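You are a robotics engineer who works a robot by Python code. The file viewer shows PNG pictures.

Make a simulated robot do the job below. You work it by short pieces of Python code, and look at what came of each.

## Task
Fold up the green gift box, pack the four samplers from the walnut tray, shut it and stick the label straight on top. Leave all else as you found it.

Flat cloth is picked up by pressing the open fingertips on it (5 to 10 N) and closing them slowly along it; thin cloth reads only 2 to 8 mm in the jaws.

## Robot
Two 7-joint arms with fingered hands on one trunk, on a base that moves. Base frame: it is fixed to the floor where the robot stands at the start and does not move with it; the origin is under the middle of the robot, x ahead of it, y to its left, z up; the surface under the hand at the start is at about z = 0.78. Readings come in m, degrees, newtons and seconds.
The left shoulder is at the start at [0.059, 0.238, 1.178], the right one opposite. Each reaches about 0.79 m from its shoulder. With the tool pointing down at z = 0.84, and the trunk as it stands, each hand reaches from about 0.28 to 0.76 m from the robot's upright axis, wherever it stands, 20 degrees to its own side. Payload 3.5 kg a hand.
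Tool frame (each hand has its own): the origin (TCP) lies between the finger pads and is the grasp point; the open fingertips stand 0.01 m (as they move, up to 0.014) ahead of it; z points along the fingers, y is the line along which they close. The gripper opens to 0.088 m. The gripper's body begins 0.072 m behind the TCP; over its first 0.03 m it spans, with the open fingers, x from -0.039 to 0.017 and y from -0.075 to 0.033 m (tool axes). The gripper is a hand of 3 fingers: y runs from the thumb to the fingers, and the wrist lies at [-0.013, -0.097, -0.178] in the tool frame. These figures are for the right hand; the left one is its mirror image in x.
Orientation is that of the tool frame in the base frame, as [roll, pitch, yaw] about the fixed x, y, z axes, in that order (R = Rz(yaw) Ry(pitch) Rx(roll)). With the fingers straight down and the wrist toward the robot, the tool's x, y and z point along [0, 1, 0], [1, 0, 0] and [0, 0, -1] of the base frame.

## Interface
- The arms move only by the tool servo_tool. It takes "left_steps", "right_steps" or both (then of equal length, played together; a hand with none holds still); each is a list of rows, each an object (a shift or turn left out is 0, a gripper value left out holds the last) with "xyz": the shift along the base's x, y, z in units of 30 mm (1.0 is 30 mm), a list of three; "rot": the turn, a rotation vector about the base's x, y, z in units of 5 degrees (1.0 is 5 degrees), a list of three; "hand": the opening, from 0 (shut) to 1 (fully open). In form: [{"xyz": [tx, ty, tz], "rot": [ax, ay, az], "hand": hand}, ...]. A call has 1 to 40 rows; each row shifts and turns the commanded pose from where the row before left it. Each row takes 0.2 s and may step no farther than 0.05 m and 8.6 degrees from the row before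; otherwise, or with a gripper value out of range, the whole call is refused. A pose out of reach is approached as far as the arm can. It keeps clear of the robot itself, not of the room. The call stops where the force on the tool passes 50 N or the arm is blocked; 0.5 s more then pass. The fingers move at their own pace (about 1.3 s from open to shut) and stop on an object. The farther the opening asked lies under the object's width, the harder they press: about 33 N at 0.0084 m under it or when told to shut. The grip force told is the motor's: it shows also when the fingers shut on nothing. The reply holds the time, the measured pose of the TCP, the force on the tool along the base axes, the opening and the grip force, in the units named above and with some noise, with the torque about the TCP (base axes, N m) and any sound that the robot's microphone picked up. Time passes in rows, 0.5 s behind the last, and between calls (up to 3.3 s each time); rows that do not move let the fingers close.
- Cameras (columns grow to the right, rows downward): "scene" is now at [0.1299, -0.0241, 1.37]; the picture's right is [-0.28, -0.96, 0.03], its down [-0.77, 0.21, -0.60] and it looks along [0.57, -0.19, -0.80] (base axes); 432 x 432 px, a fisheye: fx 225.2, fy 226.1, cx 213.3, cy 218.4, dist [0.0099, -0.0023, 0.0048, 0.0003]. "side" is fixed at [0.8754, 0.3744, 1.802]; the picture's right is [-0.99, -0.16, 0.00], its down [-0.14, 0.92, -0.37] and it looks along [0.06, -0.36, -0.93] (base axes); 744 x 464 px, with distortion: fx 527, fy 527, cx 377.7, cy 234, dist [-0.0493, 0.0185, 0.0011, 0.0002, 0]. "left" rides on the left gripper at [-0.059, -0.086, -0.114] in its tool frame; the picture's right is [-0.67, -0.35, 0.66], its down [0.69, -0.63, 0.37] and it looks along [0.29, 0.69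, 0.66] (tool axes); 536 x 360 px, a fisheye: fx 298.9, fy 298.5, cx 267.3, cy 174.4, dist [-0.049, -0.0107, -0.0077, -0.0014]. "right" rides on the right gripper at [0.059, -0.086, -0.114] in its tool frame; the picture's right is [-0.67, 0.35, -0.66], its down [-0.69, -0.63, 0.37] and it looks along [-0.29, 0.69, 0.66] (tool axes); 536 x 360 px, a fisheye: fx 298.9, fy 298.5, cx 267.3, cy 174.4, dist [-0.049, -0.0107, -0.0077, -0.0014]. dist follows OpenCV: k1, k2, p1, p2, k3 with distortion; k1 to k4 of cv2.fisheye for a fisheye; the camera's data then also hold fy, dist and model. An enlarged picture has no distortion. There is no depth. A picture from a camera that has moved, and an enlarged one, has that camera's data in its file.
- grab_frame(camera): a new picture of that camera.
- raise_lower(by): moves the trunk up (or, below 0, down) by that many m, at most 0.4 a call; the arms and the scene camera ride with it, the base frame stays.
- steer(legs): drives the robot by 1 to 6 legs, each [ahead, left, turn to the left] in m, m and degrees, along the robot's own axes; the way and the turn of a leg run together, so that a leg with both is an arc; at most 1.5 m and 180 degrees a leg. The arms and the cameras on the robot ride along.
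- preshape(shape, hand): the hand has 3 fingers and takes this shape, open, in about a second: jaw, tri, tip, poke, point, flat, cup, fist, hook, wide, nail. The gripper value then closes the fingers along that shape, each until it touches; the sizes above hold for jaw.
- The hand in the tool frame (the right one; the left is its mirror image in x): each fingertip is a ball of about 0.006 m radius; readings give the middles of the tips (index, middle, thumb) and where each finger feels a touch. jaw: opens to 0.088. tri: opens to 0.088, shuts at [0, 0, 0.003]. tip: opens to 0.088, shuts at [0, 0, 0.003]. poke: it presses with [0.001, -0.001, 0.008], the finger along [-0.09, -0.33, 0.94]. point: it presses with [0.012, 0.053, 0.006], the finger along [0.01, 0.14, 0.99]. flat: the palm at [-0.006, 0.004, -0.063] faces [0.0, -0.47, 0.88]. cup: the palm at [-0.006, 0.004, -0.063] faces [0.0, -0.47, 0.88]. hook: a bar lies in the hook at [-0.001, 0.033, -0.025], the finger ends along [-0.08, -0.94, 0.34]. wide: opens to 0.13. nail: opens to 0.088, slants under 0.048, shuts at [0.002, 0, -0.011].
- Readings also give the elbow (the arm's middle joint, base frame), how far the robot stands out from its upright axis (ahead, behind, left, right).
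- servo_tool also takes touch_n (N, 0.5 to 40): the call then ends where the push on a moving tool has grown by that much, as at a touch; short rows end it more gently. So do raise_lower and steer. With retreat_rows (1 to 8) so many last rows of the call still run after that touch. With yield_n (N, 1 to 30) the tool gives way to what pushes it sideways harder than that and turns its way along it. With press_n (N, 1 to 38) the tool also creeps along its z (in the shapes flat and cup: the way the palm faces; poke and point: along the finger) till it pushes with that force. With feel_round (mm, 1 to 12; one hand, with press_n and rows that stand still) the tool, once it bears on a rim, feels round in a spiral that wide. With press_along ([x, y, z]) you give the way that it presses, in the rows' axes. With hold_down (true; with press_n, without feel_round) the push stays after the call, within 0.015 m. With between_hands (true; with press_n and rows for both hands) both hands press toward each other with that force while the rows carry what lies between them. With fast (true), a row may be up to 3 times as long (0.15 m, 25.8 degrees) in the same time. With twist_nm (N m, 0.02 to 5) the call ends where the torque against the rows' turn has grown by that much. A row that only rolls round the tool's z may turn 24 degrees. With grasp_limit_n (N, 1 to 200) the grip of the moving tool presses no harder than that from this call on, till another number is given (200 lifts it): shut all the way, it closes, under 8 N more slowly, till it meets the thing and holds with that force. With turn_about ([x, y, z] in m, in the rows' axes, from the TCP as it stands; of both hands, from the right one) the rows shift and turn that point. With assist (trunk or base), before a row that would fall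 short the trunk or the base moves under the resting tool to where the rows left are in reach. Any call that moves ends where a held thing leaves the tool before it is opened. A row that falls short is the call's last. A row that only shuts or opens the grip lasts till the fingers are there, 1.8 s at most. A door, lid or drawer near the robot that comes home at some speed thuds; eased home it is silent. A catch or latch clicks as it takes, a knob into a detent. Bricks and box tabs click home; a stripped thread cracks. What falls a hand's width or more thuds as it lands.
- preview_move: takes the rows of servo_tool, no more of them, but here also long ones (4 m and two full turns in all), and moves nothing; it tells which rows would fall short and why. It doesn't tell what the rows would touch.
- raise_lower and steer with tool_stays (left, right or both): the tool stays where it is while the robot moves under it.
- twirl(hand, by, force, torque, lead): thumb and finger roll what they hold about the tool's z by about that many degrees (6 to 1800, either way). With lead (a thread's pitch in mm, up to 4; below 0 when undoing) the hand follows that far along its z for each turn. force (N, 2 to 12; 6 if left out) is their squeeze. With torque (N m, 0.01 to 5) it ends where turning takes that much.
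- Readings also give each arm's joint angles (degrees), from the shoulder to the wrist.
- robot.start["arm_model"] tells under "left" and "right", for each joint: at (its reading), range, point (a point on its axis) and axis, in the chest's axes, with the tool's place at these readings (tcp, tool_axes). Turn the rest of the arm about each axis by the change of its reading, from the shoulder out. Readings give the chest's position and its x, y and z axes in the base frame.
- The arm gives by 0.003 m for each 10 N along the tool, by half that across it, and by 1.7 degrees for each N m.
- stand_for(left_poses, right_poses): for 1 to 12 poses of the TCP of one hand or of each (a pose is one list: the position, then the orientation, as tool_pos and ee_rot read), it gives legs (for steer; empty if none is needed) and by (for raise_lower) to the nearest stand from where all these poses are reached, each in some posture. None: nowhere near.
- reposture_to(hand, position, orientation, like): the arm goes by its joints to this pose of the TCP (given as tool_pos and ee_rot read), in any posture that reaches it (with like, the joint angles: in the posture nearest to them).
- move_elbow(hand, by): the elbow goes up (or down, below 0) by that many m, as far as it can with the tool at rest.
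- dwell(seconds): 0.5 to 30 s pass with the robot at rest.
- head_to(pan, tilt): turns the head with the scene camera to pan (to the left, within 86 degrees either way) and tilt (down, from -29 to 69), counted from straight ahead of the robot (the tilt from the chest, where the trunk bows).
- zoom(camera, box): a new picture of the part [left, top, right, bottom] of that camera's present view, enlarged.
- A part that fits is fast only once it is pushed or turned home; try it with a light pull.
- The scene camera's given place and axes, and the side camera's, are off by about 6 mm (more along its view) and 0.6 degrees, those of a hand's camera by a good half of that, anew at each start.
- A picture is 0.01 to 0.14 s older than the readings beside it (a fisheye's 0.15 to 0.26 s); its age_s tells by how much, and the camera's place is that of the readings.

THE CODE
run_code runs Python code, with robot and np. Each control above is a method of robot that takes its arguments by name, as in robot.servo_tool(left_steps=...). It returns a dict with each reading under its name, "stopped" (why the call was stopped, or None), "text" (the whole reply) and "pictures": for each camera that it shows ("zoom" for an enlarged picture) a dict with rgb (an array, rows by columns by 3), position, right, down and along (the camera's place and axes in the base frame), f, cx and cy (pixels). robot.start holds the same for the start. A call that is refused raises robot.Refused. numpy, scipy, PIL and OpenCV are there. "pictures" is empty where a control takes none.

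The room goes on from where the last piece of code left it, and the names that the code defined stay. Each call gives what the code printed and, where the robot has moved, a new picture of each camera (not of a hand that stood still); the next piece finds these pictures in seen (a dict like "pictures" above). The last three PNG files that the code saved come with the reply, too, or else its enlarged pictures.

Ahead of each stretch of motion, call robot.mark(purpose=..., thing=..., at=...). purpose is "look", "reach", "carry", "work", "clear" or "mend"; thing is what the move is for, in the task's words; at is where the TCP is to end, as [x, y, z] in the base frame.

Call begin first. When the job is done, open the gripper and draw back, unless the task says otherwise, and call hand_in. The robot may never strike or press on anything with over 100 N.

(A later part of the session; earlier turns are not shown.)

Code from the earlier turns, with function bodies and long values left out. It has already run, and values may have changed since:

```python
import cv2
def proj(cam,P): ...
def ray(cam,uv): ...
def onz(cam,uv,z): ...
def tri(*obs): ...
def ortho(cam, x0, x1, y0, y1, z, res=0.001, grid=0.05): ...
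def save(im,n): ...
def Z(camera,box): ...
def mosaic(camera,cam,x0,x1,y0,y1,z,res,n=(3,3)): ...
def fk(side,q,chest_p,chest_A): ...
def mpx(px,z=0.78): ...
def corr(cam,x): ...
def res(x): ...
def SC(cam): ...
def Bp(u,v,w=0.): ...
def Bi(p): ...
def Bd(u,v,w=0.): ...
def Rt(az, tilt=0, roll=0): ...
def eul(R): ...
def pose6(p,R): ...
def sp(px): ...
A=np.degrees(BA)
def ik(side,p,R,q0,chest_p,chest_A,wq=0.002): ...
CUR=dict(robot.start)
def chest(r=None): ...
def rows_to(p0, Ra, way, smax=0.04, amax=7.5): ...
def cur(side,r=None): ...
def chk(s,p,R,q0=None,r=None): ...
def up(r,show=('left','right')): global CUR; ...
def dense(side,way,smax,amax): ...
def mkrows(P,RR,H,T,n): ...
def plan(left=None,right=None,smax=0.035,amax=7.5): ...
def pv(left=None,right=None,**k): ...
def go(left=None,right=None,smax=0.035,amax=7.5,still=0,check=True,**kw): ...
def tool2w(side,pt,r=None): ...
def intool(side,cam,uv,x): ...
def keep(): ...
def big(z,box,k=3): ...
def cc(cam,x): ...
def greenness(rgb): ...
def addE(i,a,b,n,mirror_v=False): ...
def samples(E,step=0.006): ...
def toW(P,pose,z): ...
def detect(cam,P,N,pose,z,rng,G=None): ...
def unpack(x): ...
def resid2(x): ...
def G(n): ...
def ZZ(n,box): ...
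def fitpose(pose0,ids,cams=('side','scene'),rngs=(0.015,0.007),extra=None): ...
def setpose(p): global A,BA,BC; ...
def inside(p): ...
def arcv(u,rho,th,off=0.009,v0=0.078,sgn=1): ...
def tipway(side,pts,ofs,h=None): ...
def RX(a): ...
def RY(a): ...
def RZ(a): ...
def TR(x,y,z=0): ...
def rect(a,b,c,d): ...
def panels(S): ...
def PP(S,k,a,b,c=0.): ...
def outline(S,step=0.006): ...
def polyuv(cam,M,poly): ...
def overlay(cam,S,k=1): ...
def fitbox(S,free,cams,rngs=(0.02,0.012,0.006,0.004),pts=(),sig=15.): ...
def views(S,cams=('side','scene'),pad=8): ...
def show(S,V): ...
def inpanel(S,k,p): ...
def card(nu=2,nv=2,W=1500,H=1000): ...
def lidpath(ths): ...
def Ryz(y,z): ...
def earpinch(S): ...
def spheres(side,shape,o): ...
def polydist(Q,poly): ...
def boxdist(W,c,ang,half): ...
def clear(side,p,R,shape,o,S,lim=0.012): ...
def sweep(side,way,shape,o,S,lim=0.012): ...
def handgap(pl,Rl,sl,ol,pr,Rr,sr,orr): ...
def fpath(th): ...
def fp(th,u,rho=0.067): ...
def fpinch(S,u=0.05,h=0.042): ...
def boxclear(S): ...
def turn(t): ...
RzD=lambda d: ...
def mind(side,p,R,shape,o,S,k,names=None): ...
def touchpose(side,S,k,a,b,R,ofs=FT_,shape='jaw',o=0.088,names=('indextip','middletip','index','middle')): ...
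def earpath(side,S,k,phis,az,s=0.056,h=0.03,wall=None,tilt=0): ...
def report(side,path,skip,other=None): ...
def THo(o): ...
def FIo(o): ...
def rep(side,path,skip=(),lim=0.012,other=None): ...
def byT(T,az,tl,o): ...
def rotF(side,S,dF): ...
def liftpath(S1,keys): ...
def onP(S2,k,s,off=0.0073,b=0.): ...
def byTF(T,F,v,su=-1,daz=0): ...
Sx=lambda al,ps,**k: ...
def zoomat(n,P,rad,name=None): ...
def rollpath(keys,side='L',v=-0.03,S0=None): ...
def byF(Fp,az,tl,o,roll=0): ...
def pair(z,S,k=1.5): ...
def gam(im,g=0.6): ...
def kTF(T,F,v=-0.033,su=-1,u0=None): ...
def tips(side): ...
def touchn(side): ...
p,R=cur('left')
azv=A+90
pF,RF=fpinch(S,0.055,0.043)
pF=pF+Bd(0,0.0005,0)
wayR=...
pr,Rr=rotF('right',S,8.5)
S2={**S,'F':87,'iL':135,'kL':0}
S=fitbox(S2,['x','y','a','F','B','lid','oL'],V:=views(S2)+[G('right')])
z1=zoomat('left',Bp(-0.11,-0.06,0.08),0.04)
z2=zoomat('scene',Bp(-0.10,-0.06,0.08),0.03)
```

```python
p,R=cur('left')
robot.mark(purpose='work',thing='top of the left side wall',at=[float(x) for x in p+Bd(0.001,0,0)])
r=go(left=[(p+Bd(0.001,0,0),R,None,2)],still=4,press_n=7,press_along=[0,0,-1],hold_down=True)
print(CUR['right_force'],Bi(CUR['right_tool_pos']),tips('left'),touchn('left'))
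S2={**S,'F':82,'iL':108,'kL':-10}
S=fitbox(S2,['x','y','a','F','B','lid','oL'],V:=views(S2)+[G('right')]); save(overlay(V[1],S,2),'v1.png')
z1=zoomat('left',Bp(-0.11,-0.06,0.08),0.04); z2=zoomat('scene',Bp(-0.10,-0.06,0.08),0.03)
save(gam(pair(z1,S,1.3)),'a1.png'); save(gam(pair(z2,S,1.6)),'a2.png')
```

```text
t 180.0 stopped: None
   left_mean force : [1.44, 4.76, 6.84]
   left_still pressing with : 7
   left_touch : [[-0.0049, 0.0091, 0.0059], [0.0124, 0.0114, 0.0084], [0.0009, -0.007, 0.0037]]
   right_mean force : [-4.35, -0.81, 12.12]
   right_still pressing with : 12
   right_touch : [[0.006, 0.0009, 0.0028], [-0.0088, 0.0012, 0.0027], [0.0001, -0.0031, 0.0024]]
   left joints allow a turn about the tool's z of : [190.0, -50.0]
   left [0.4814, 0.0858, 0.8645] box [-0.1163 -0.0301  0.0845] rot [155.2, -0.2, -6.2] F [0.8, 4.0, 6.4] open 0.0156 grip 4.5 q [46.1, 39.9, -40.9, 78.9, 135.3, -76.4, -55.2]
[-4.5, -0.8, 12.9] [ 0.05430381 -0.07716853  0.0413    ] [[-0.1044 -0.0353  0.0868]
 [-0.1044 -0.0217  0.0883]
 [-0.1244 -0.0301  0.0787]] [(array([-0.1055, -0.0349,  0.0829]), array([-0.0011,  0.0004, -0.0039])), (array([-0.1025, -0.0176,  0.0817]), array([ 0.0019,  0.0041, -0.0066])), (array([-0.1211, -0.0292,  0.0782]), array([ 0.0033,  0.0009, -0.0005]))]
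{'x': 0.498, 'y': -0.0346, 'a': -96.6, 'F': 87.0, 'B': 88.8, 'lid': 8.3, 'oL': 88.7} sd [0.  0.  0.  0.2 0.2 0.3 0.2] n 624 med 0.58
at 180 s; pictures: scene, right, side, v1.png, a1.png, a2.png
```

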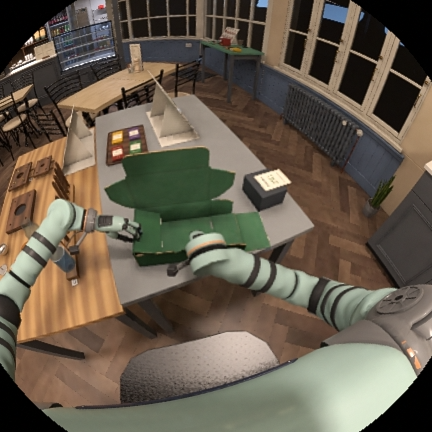

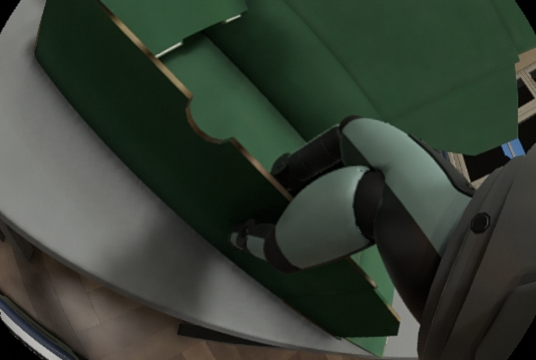

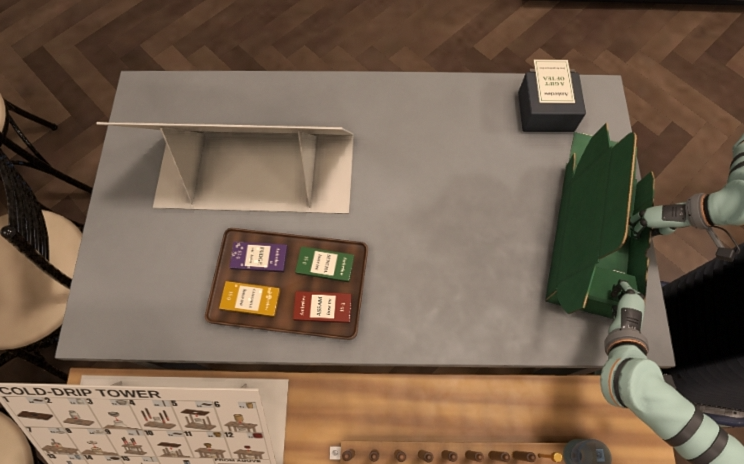

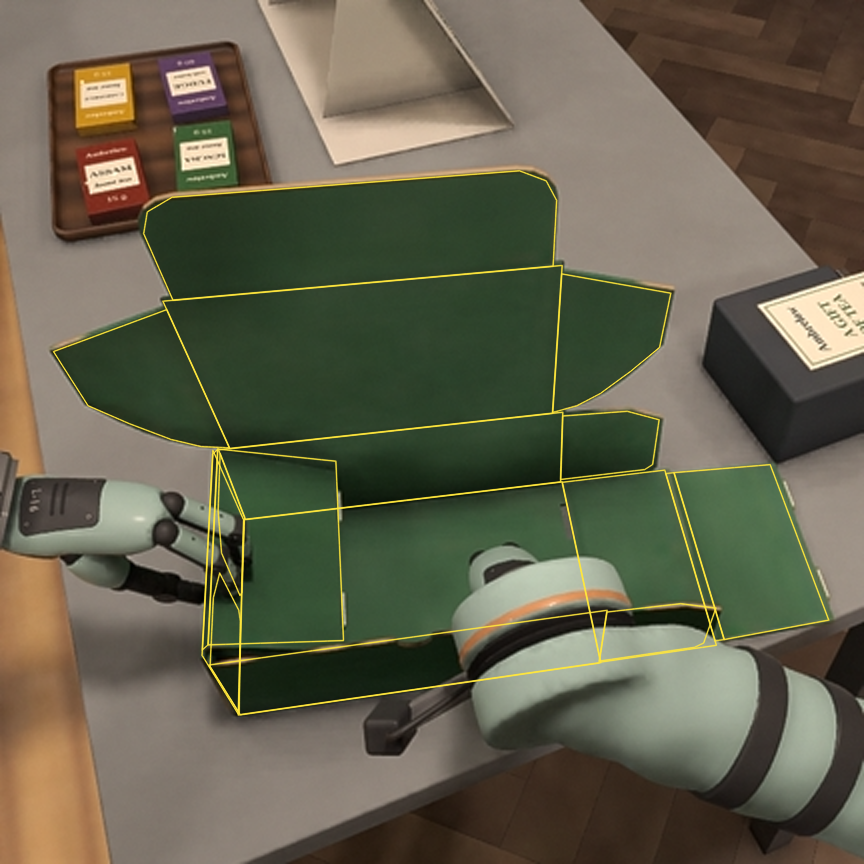

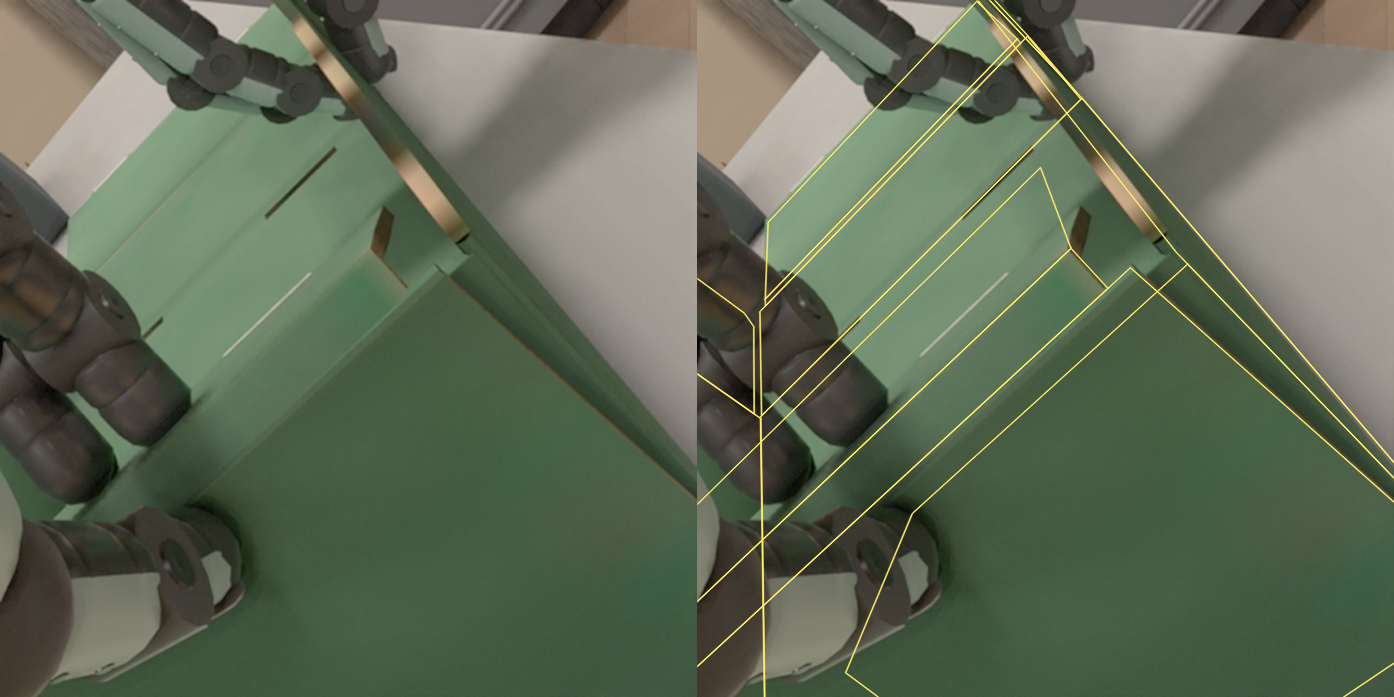

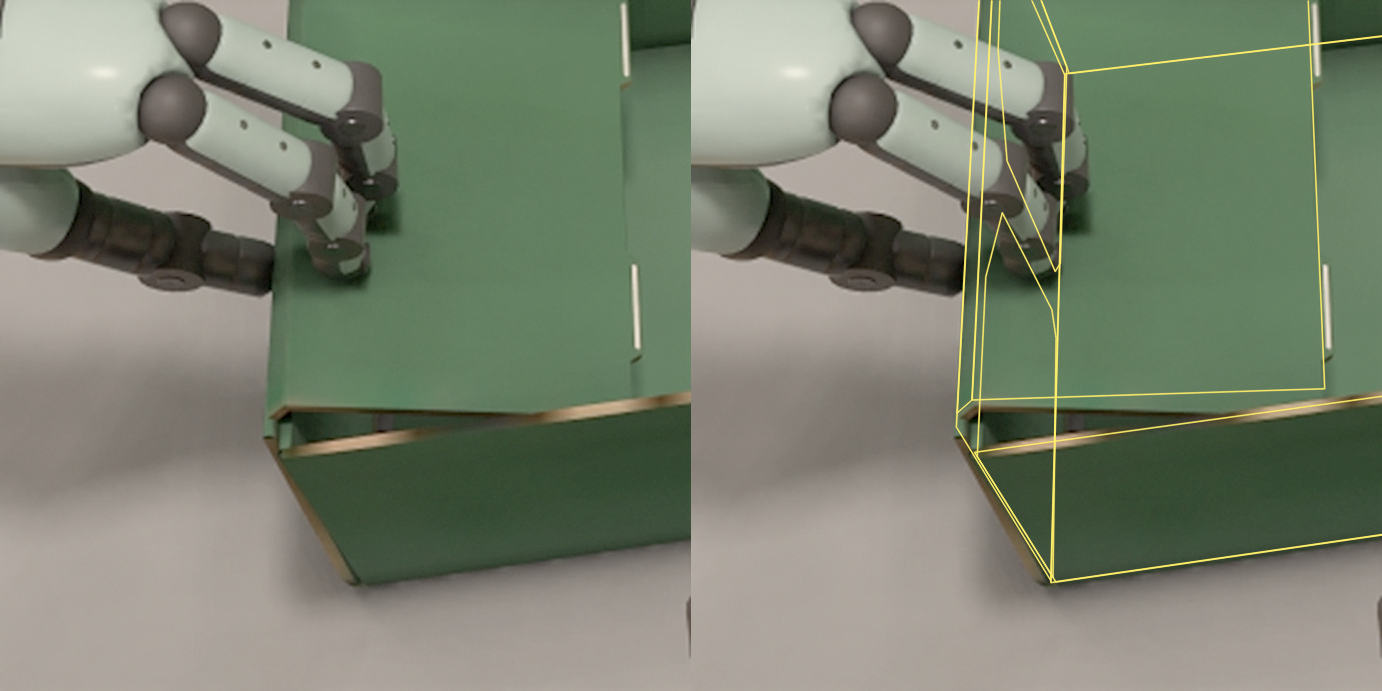

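```python
p,R=cur('left'); th=np.array(CUR['left_fingertips'][2]); Tb=Bi(p+R@th); print(Tb)
way=[]
for w_,tl in [(0.073,22),(0.065,15),(0.055,8),(0.044,3)]:
    R1=Rt(A,tl); way.append((Bp(Tb[0]+0.0003,Tb[1],w_)-R1@th,R1,None,2))
robot.mark(purpose='work',thing='left side wall of the green gift box',at=[float(x) for x in way[-1][0]])
r=go(left=way,touch_n=24,still=2)
print(CUR['right_force'],Bi(CUR['right_tool_pos']),tips('left'),touchn('left'))
S2={**S,'iL':170,'kL':0}
S=fitbox(S2,['x','y','a','F','B','lid','oL'],V:=views(S2)+[G('right')]); save(overlay(V[1],S,2),'v1.png')
z1=zoomat('left',Bp(-0.11,-0.06,0.06),0.05); z2=zoomat('scene',Bp(-0.11,-0.03,0.05),0.07)
save(gam(pair(z1,S,1.3)),'a1.png'); save(gam(pair(z2,S,1.6)),'a2.png')
```

```text
[-0.12438193 -0.03010919  0.07866463]
t 182.6 stopped: None
   left_mean force : [0.52, 6.33, 6.19]
   left_touch : [[-0.0049, 0.0064, 0.0032], None, [0.0, -0.0085, 0.0027]]
   right_mean force : [-3.49, -1.0, 12.75]
   right_still pressing with : 12
   right_touch : [[0.0061, 0.0006, 0.0023], [-0.0094, 0.0016, 0.0022], [0.0004, -0.0023, 0.0025]]
   left joints allow a turn about the tool's z of : [200.0, -170.0]
   left [0.4804, 0.0832, 0.8252] box [-0.1136 -0.0308  0.0452] rot [176.9, 0.1, -6.8] F [-0.5, 3.1, 3.8] open 0.0155 grip 7.3 q [53.9, 39.5, -53.2, 81.8, 115.9, -74.3, -39.7]
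[-2.8, 0.0, 13.0] [ 0.05436847 -0.07685898  0.0412    ] [[-0.1018 -0.0361  0.043 ]
 [-0.1011 -0.0218  0.0432]
 [-0.1264 -0.0307  0.042 ]] [(array([-0.107 , -0.0357,  0.0424]), array([-0.0053,  0.0004, -0.0007])), None, (array([-0.1219, -0.0307,  0.042 ]), array([ 0.0045, -0.    ,  0.    ]))]
{'x': 0.4981, 'y': -0.0347, 'a': -96.6, 'F': 87.9, 'B': 88.7, 'lid': 8.3, 'oL': 88.8} sd [0.  0.  0.  0.2 0.2 0.3 0.2] n 627 med 0.58
at 183 s; pictures: scene, left, side, v1.png, a1.png, a2.png
```

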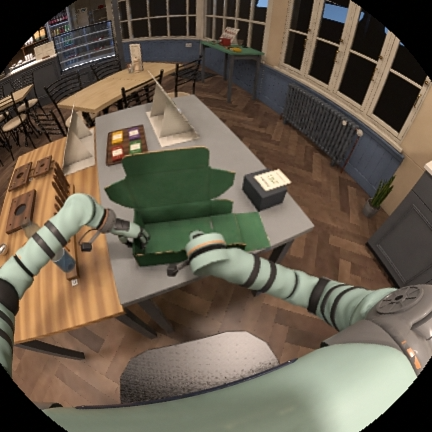

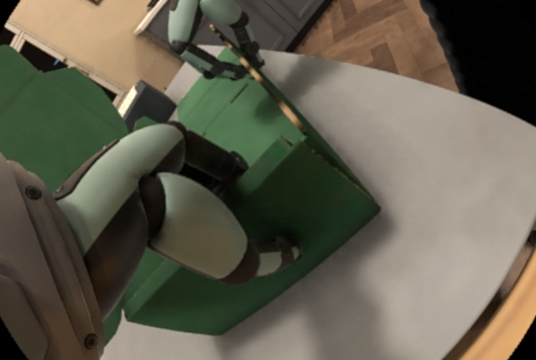

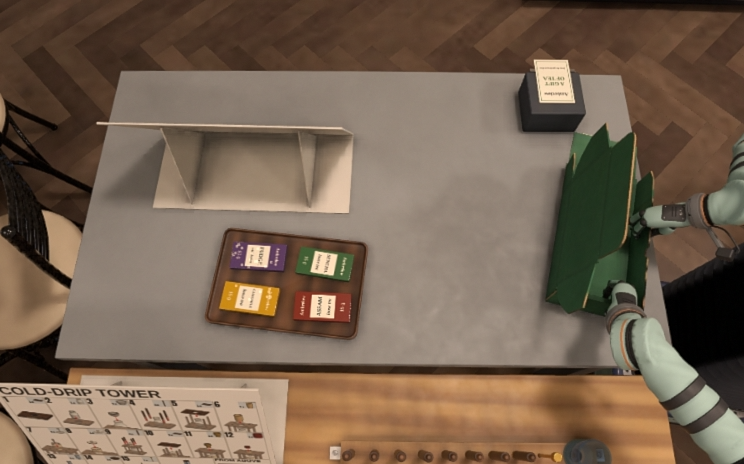

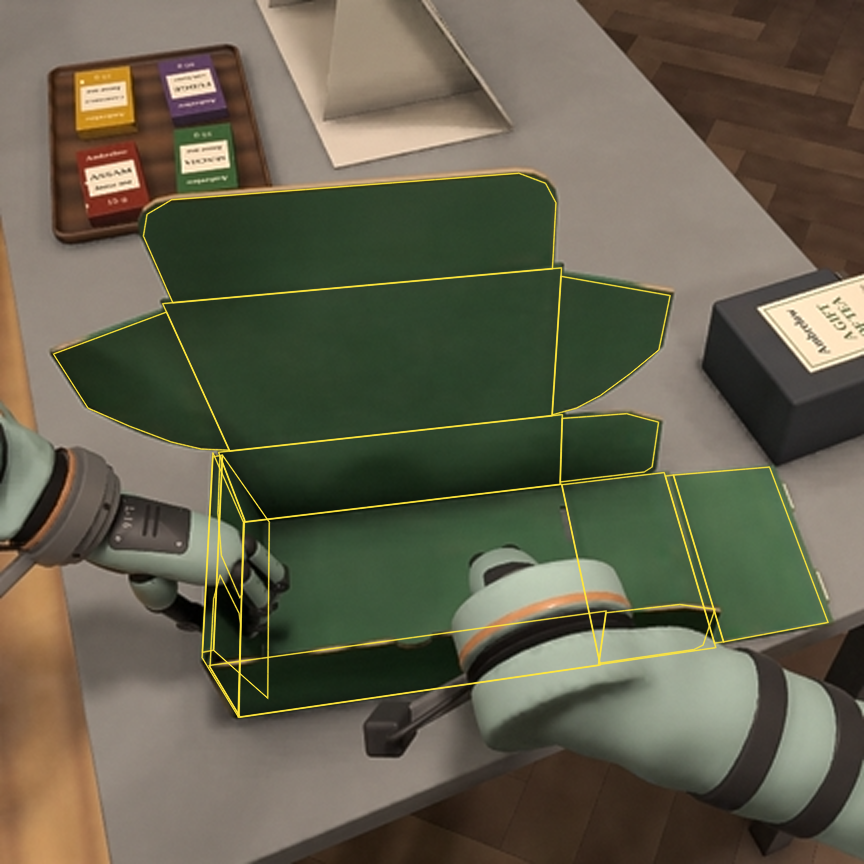

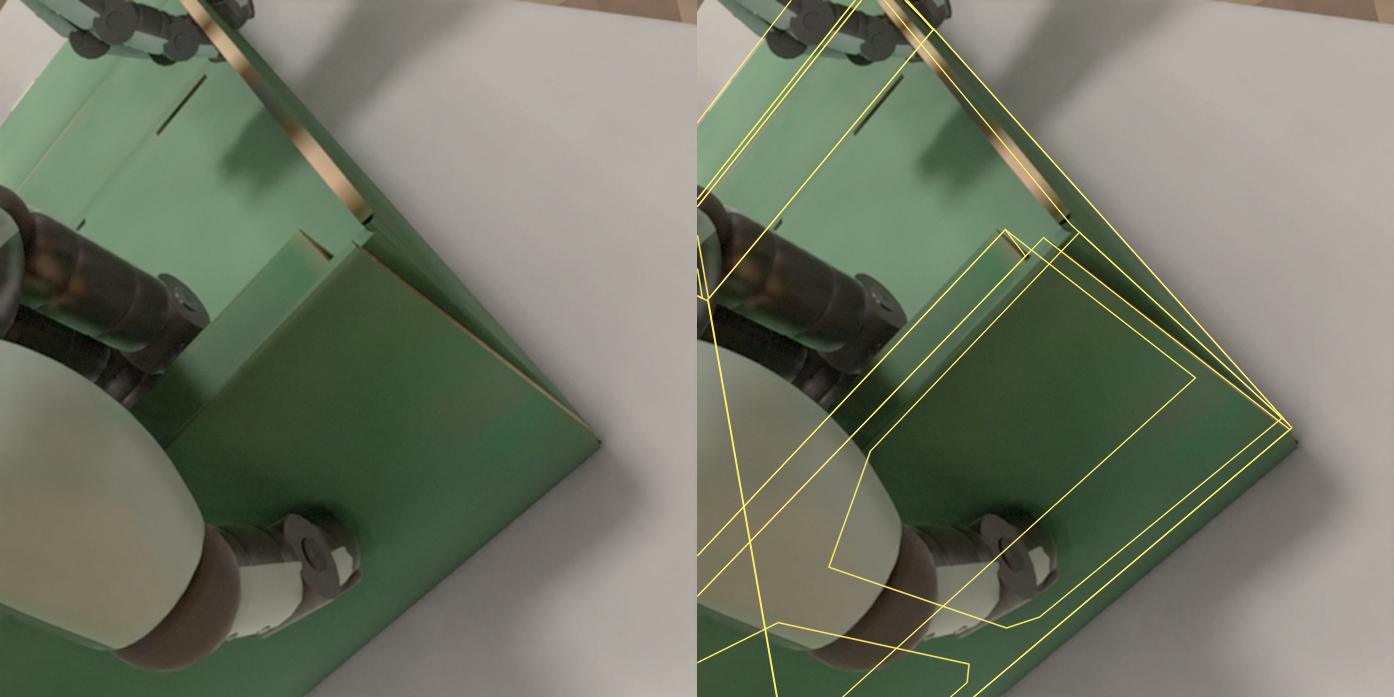

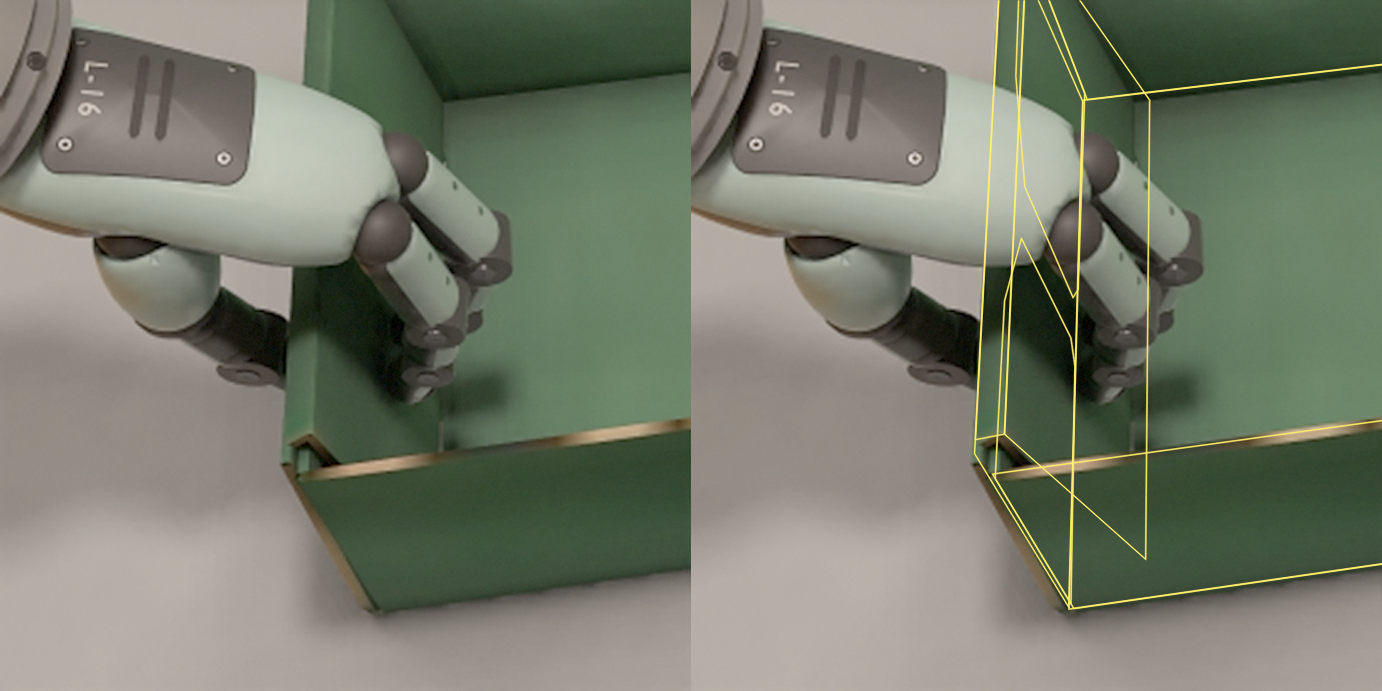

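```python
p,R=cur('left')
robot.mark(purpose='work',thing='left side wall of the green gift box',at=[float(x) for x in p+Bd(-0.003,0,-0.002)])
r=go(left=[(p+Bd(-0.003,0,-0.002),Rt(A,0),0,2)],still=5,grasp_limit_n=30)
print(CUR['right_force'],tips('left'),touchn('left')); print([l for l in r['text'].split('\n') if 'sound' in l or 'click' in l or 'heard' in l])
S['iL']=180
z1=zoomat('left',Bp(-0.11,-0.06,0.07),0.03); z2=zoomat('scene',Bp(-0.11,-0.03,0.05),0.07)
save(gam(pair(z1,S,1.3)),'a1.png'); save(gam(pair(z2,S,1.6)),'a2.png')
```

```text
t 184.4 stopped: None
   left_mean force : [1.26, 3.66, 4.43]
   left_touch : [[-0.0057, 0.0055, 0.0028], [0.0091, 0.0047, 0.0009], [-0.0014, -0.0037, 0.0004]]
   right_mean force : [-2.87, -0.38, 12.41]
   right_still pressing with : 12
   right_touch : [[0.0055, 0.0004, 0.003], [-0.0088, 0.0008, 0.0034], [0.0001, -0.0014, 0.001]]
   left joints allow a turn about the tool's z of : [200.0, -170.0]
   left [0.4815, 0.0859, 0.8224] box [-0.1164 -0.03    0.0424] rot [179.9, 0.0, -6.5] F [0.9, 4.6, 3.2] open 0.0098 grip 30.1 q [55.1, 39.8, -54.8, 82.5, 113.7, -74.7, -36.9]
[-1.7, -1.0, 12.3] [[-0.109  -0.0356  0.0407]
 [-0.1083 -0.0208  0.0414]
 [-0.1243 -0.0314  0.0414]] [(array([-0.1109, -0.0357,  0.0396]), array([-0.0019, -0.0001, -0.0011])), (array([-0.1117, -0.0209,  0.0415]), array([-0.0034, -0.0001,  0.0001])), (array([-0.1201, -0.0314,  0.042 ]), array([0.0042, 0.    , 0.0006]))]
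[]
at 184 s; pictures: scene, left, side, a1.png, a2.png
```

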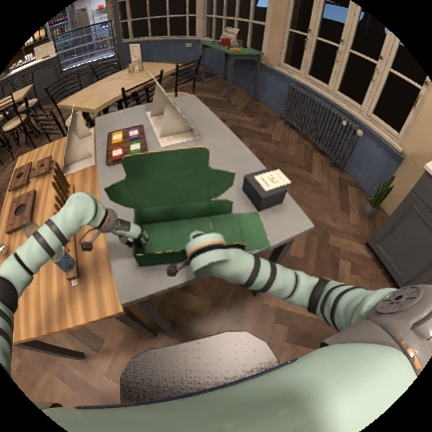

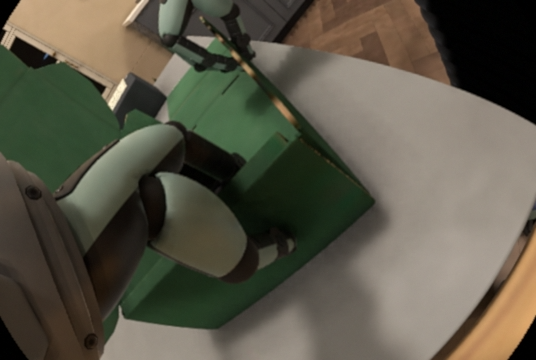

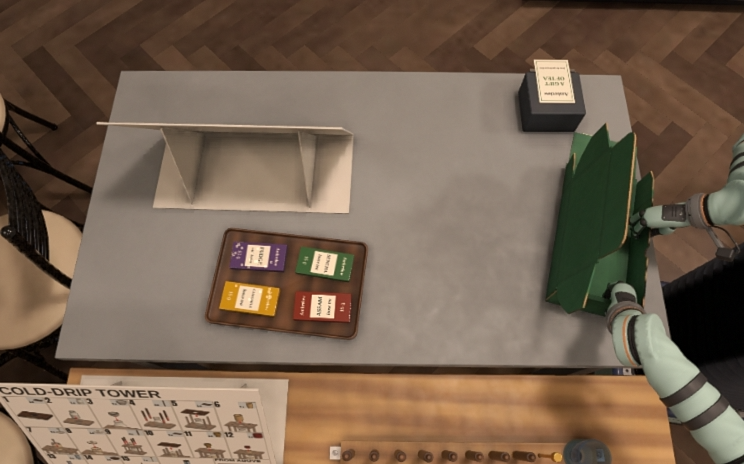

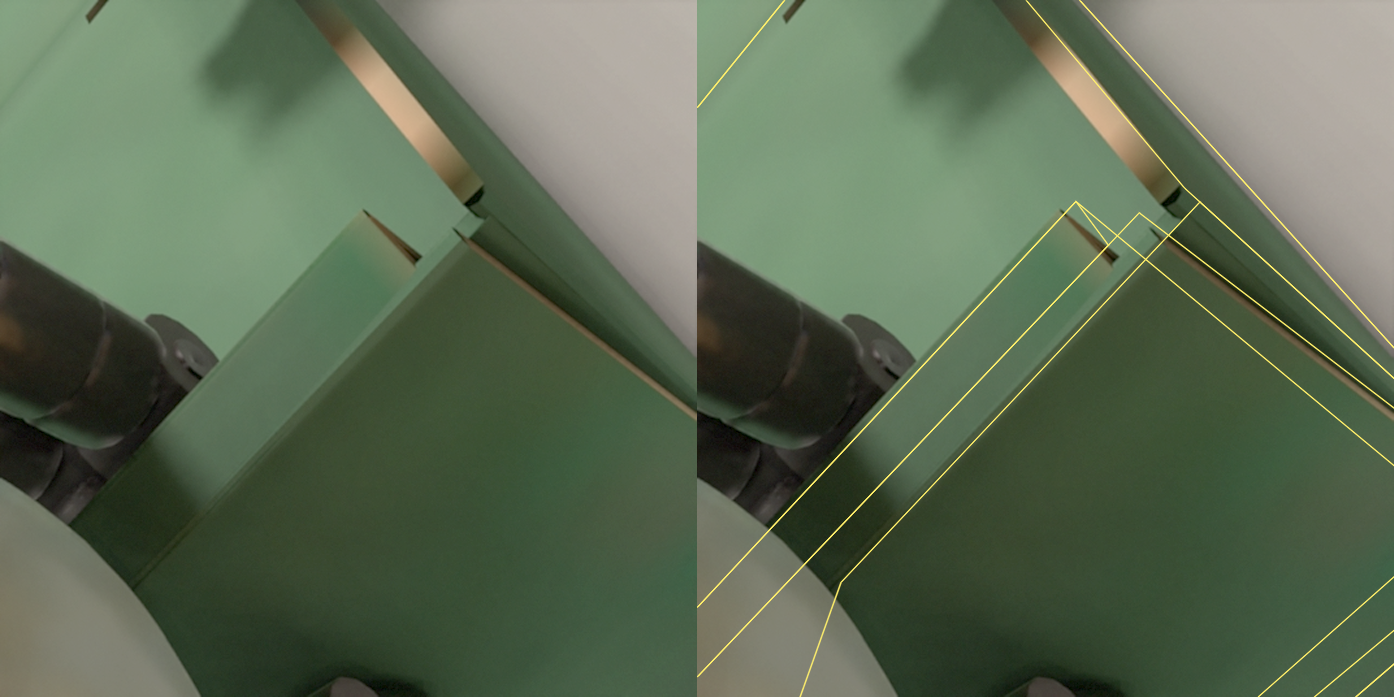

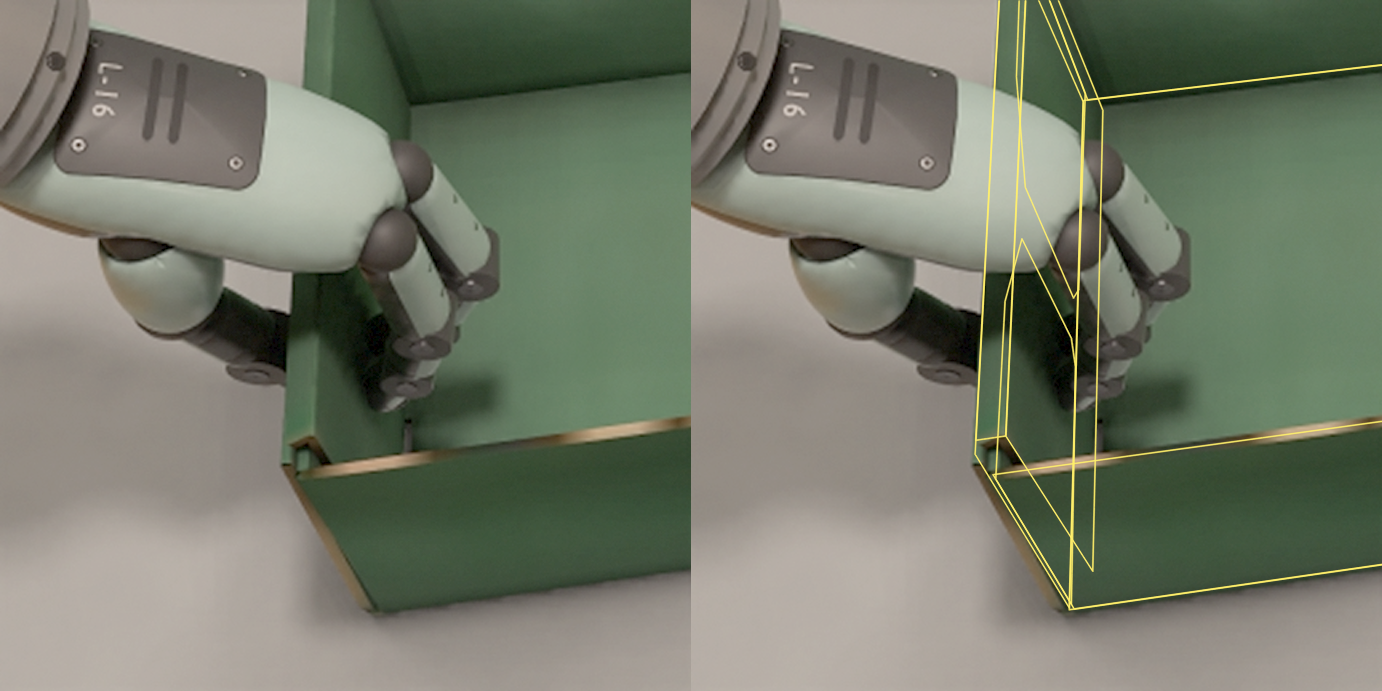

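```python
p,R=cur('left')
robot.mark(purpose='work',thing='top of the left side wall',at=[float(x) for x in p+[0,0,-0.02]])
r=up(robot.servo_tool(left_steps=[{'xyz':[0,0,-0.1],'hand':0}]*4+[{}]*6,press_n=24,grasp_limit_n=13),['left'])
print(r['text']); print(tips('left'),touchn('left'))
z1=zoomat('left',Bp(-0.11,-0.06,0.07),0.03); z2=zoomat('scene',Bp(-0.11,-0.03,0.05),0.07)
save(gam(pair(z1,S,1.3)),'a1.png'); save(gam(pair(z2,S,1.6)),'a2.png')
```

```text
t 186.9 stopped: None
   left_mean force : [0.26, 4.91, 12.1]
   left_touch : [[-0.0051, 0.0039, 0.0016], [0.0086, 0.0037, 0.0008], [-0.0002, -0.005, 0.0007]]
   right_mean force : [-0.9, 0.27, 11.89]
   right_still pressing with : 12
   right_touch : [[0.0061, 0.0008, 0.0036], [-0.0116, 0.0011, 0.0028], [0.0009, -0.0018, 0.0009]]
   left joints allow a turn about the tool's z of : [200.0, -160.0]
   left [0.4797, 0.0859, 0.7968] box [-0.1162 -0.0318  0.0168] rot [179.9, 0.0, -6.5] F [0.3, 5.2, 11.2] open 0.0125 grip 13.2 q [53.3, 37.3, -54.9, 78.5, 112.1, -73.4, -40.7]
time_s: 186.9
left_tool_pos: [0.4797, 0.0859, 0.7968]
left_ee_rot: [179.9, 0.0, -6.5]
left_force: [0.3, 5.2, 11.2]
left_mean force: [0.26, 4.91, 12.1]
left_wrist_torque: [0.01, 0.04, 0.0]
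left_opening: 0.0125
left_grip_force: 13.2
left_shape: jaw
left_fingertips: [[-0.005, 0.0075, 0.0019], [0.009, 0.0091, 0.0006], [-0.0014, -0.0098, 0.0009]]
left_touch: [[-0.0051, 0.0039, 0.0016], [0.0086, 0.0037, 0.0008], [-0.0002, -0.005, 0.0007]]
left_joint angles: [53.3, 37.3, -54.9, 78.5, 112.1, -73.4, -40.7]
left_elbow: [0.2868, 0.363, 1.0231]
right_tool_pos: [0.415, -0.0779, 0.8212]
right_ee_rot: [178.8, -0.2, 83.8]
right_force: [-1.2, 0.3, 12.1]
right_mean force: [-0.9, 0.27, 11.89]
right_still pressing with: 12
right_wrist_torque: [0.03, -0.05, 0.04]
right_opening: 0.0
right_grip_force: 24.5
right_shape: jaw
right_fingertips: [[0.0058, 0.0038, 0.0029], [-0.0117, 0.0042, 0.0027], [-0.0004, -0.0043, 0.0017]]
right_touch: [[0.0061, 0.0008, 0.0036], [-0.0116, 0.0011, 0.0028], [0.0009, -0.0018, 0.0009]]
right_joint angles: [26.6, 21.0, -44.8, 117.9, 36.0, -118.4, 100.1]
right_elbow: [0.1776, -0.3165, 0.908]
left joints allow a turn about the tool's z of: [200.0, -160.0]
trunk travel left (down, up): [-0.252, 0.203]
robot x, y, heading: [-0.003, -0.0056, -0.0]
stands out: [0.564, 0.23, 0.439, 0.384]
chest position: [0.0038, 0.0018, 1.1751]
chest axes: [[0.9939, -0.0001, -0.1104], [0.0, 1.0, -0.0013], [0.1104, 0.0013, 0.9939]]
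head pan, tilt: [-16.5, 46.9]
[[-0.1087 -0.0368  0.0149]
 [-0.1071 -0.0227  0.0162]
 [-0.126  -0.0332  0.0159]] [(array([-0.1123, -0.0369,  0.0152]), array([-0.0036, -0.0001,  0.0003])), (array([-0.1125, -0.0232,  0.016 ]), array([-0.0054, -0.0004, -0.0002])), (array([-0.1212, -0.032 ,  0.0161]), array([0.0048, 0.0012, 0.0002]))]
at 187 s; pictures: scene, left, side, a1.png, a2.png
```

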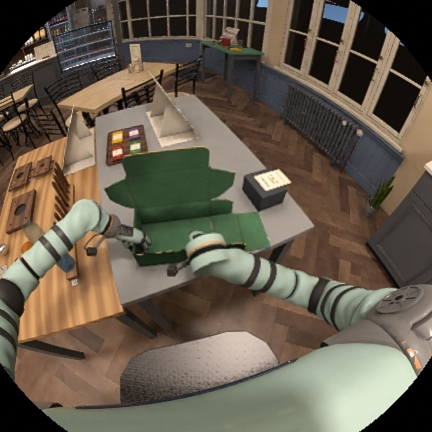

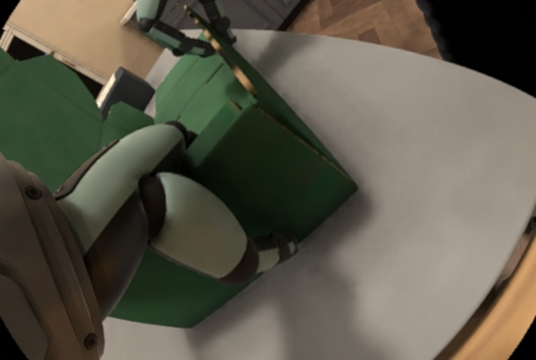

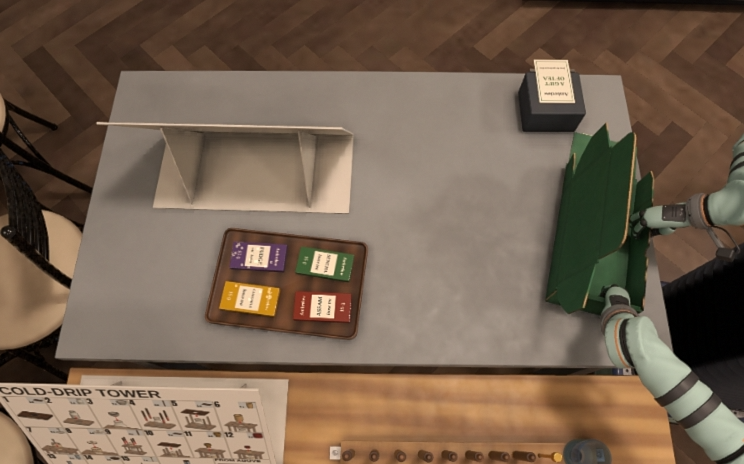

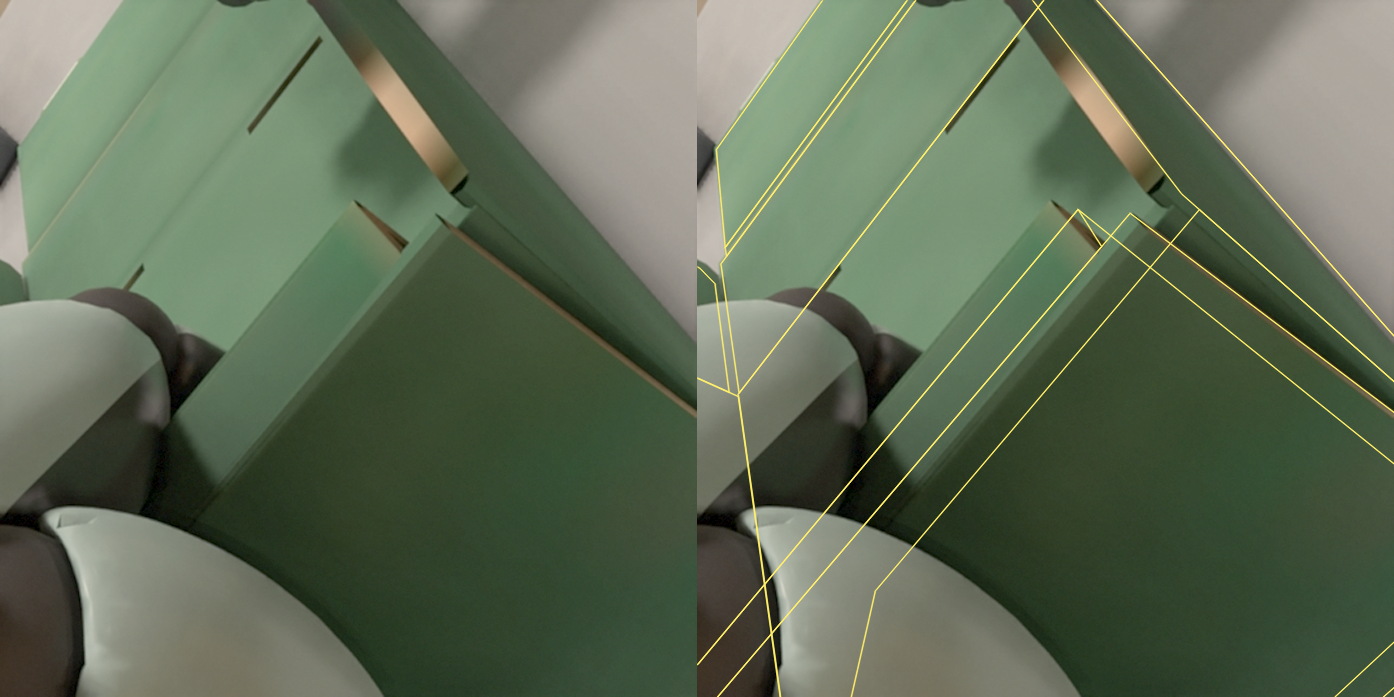

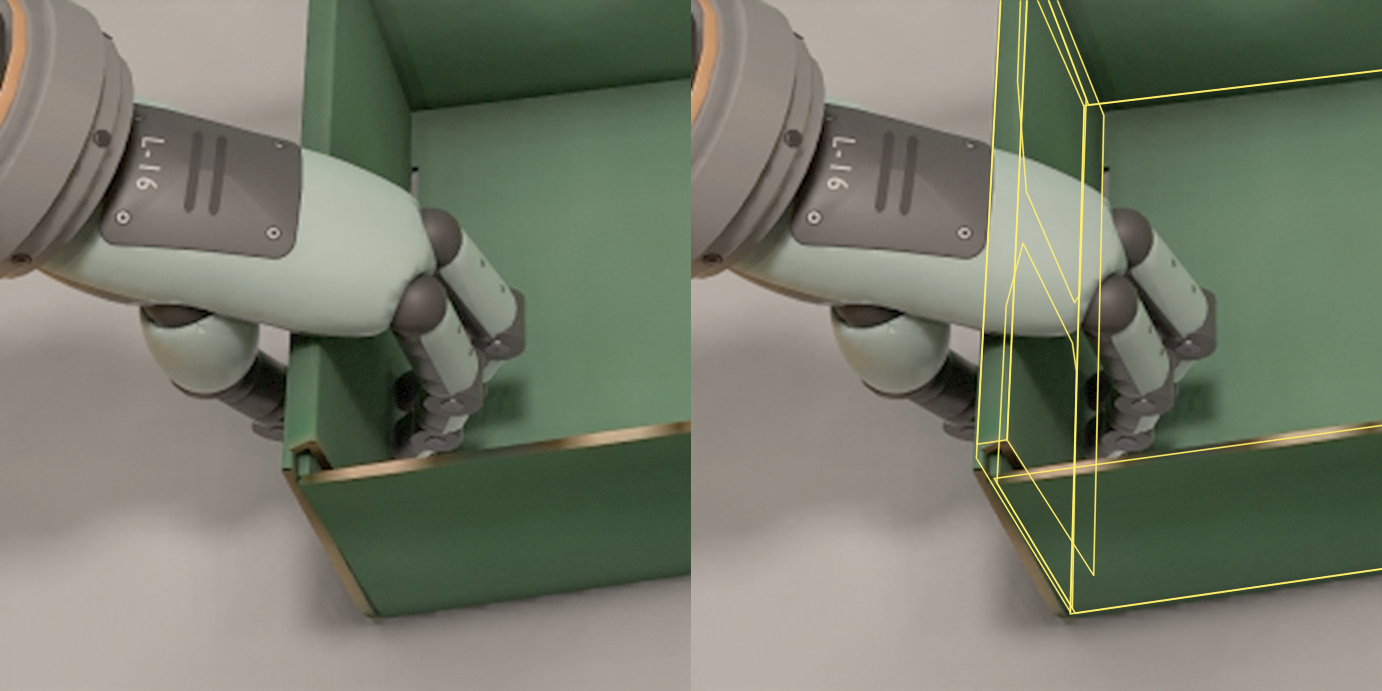

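```python
z1=zoomat('left',Bp(-0.116,-0.035,0.085),0.03); z2=zoomat('scene',Bp(-0.112,0.04,0.0),0.03); 
g=G('right'); print(proj(g,Bp(-0.11,0.04,0.0)),proj(g,Bp(-0.11,-0.03,0.085)))
save(gam(cv2.resize(z1['rgb'],None,fx=1.6,fy=1.6,interpolation=cv2.INTER_CUBIC),0.5),'a1.png'); save(gam(pair(z2,S,1.6)),'a2.png'); save(gam(cv2.resize(g['rgb'],None,fx=1.6,fy=1.6,interpolation=cv2.INTER_CUBIC),0.6),'a3.png')
```

```text
[[146.37736491  12.81257317]] [[136.9436388  -55.68260507]]
at 187 s; pictures: a1.png, a2.png, a3.png
```

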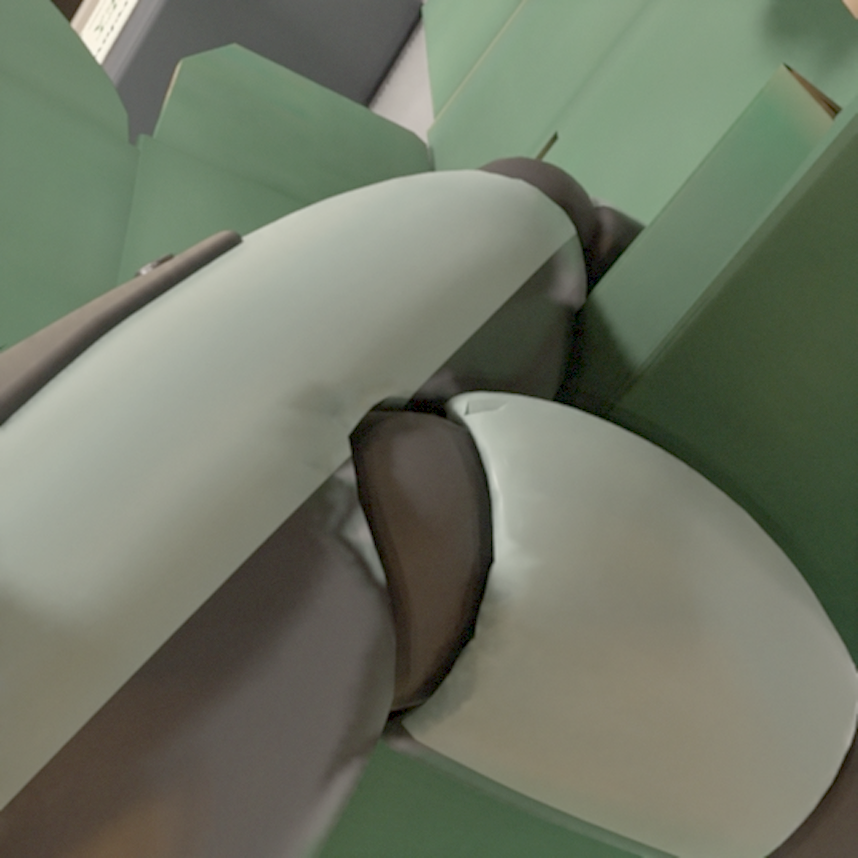

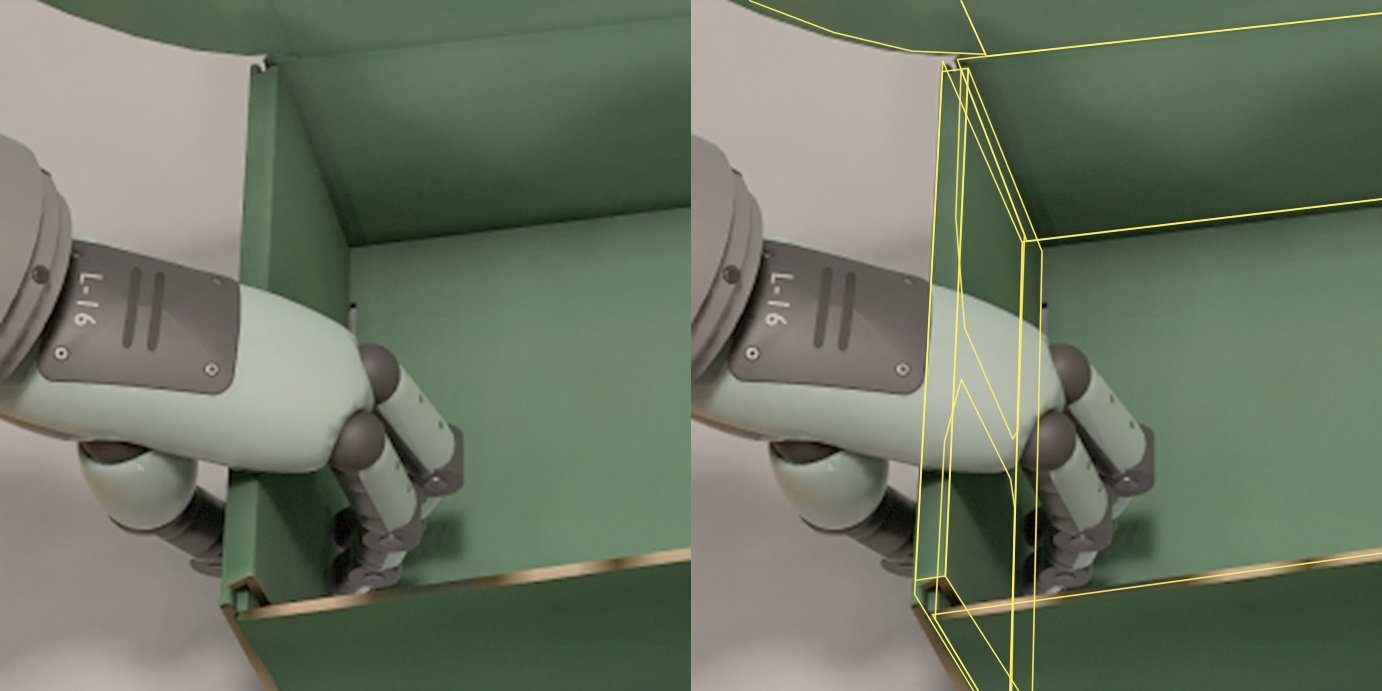

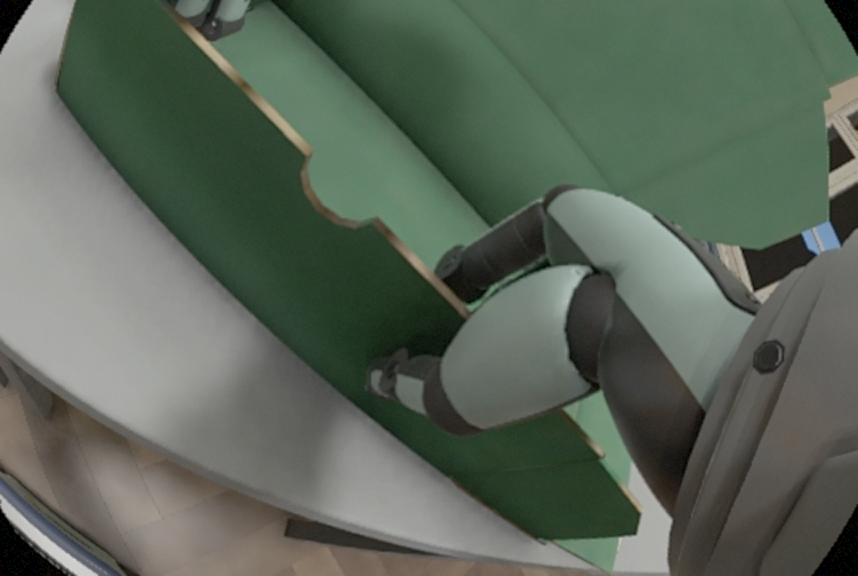

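```python
p,R=cur('left')
robot.mark(purpose='work',thing='top of the left side wall',at=[float(x) for x in p+[0,0,-0.003]])
r=up(robot.servo_tool(left_steps=[{}]*5,press_n=24),['left'])
print(tips('left'),touchn('left'))
z1=zoomat('left',Bp(-0.11,-0.06,0.07),0.03); z2=zoomat('scene',Bp(-0.11,-0.03,0.05),0.07)
save(gam(pair(z1,S,1.3)),'a1.png'); save(gam(pair(z2,S,1.6)),'a2.png')
```

```text
t 188.2 stopped: None
   left_mean force : [0.97, 4.63, 19.3]
   left_touch : [[-0.0051, 0.0025, 0.0026], [0.0096, 0.0033, 0.0015], [-0.0005, -0.0067, 0.0003]]
   right_mean force : [0.39, 1.93, 11.24]
   right_still pressing with : 12
   right_touch : [[0.0038, 0.0013, 0.0036], [-0.0117, 0.0005, 0.003], [-0.001, -0.002, 0.0009]]
   left joints allow a turn about the tool's z of : [190.0, -160.0]
   left [0.4805, 0.0849, 0.7935] box [-0.1153 -0.0309  0.0135] rot [-179.9, -0.1, -6.5] F [0.8, 2.7, 23.3] open 0.0126 grip 13.0 q [53.2, 36.8, -55.0, 77.8, 111.7, -73.1, -41.1]
[[-0.1093 -0.0357  0.0117]
 [-0.1071 -0.0217  0.0127]
 [-0.1258 -0.0319  0.0131]] [(array([-0.1128, -0.0359,  0.0109]), array([-0.0035, -0.0002, -0.0008])), (array([-0.112 , -0.0212,  0.012 ]), array([-0.0049,  0.0005, -0.0007])), (array([-0.122 , -0.0314,  0.0132]), array([0.0038, 0.0005, 0.0001]))]
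at 188 s; pictures: scene, left, side, a1.png, a2.png
```

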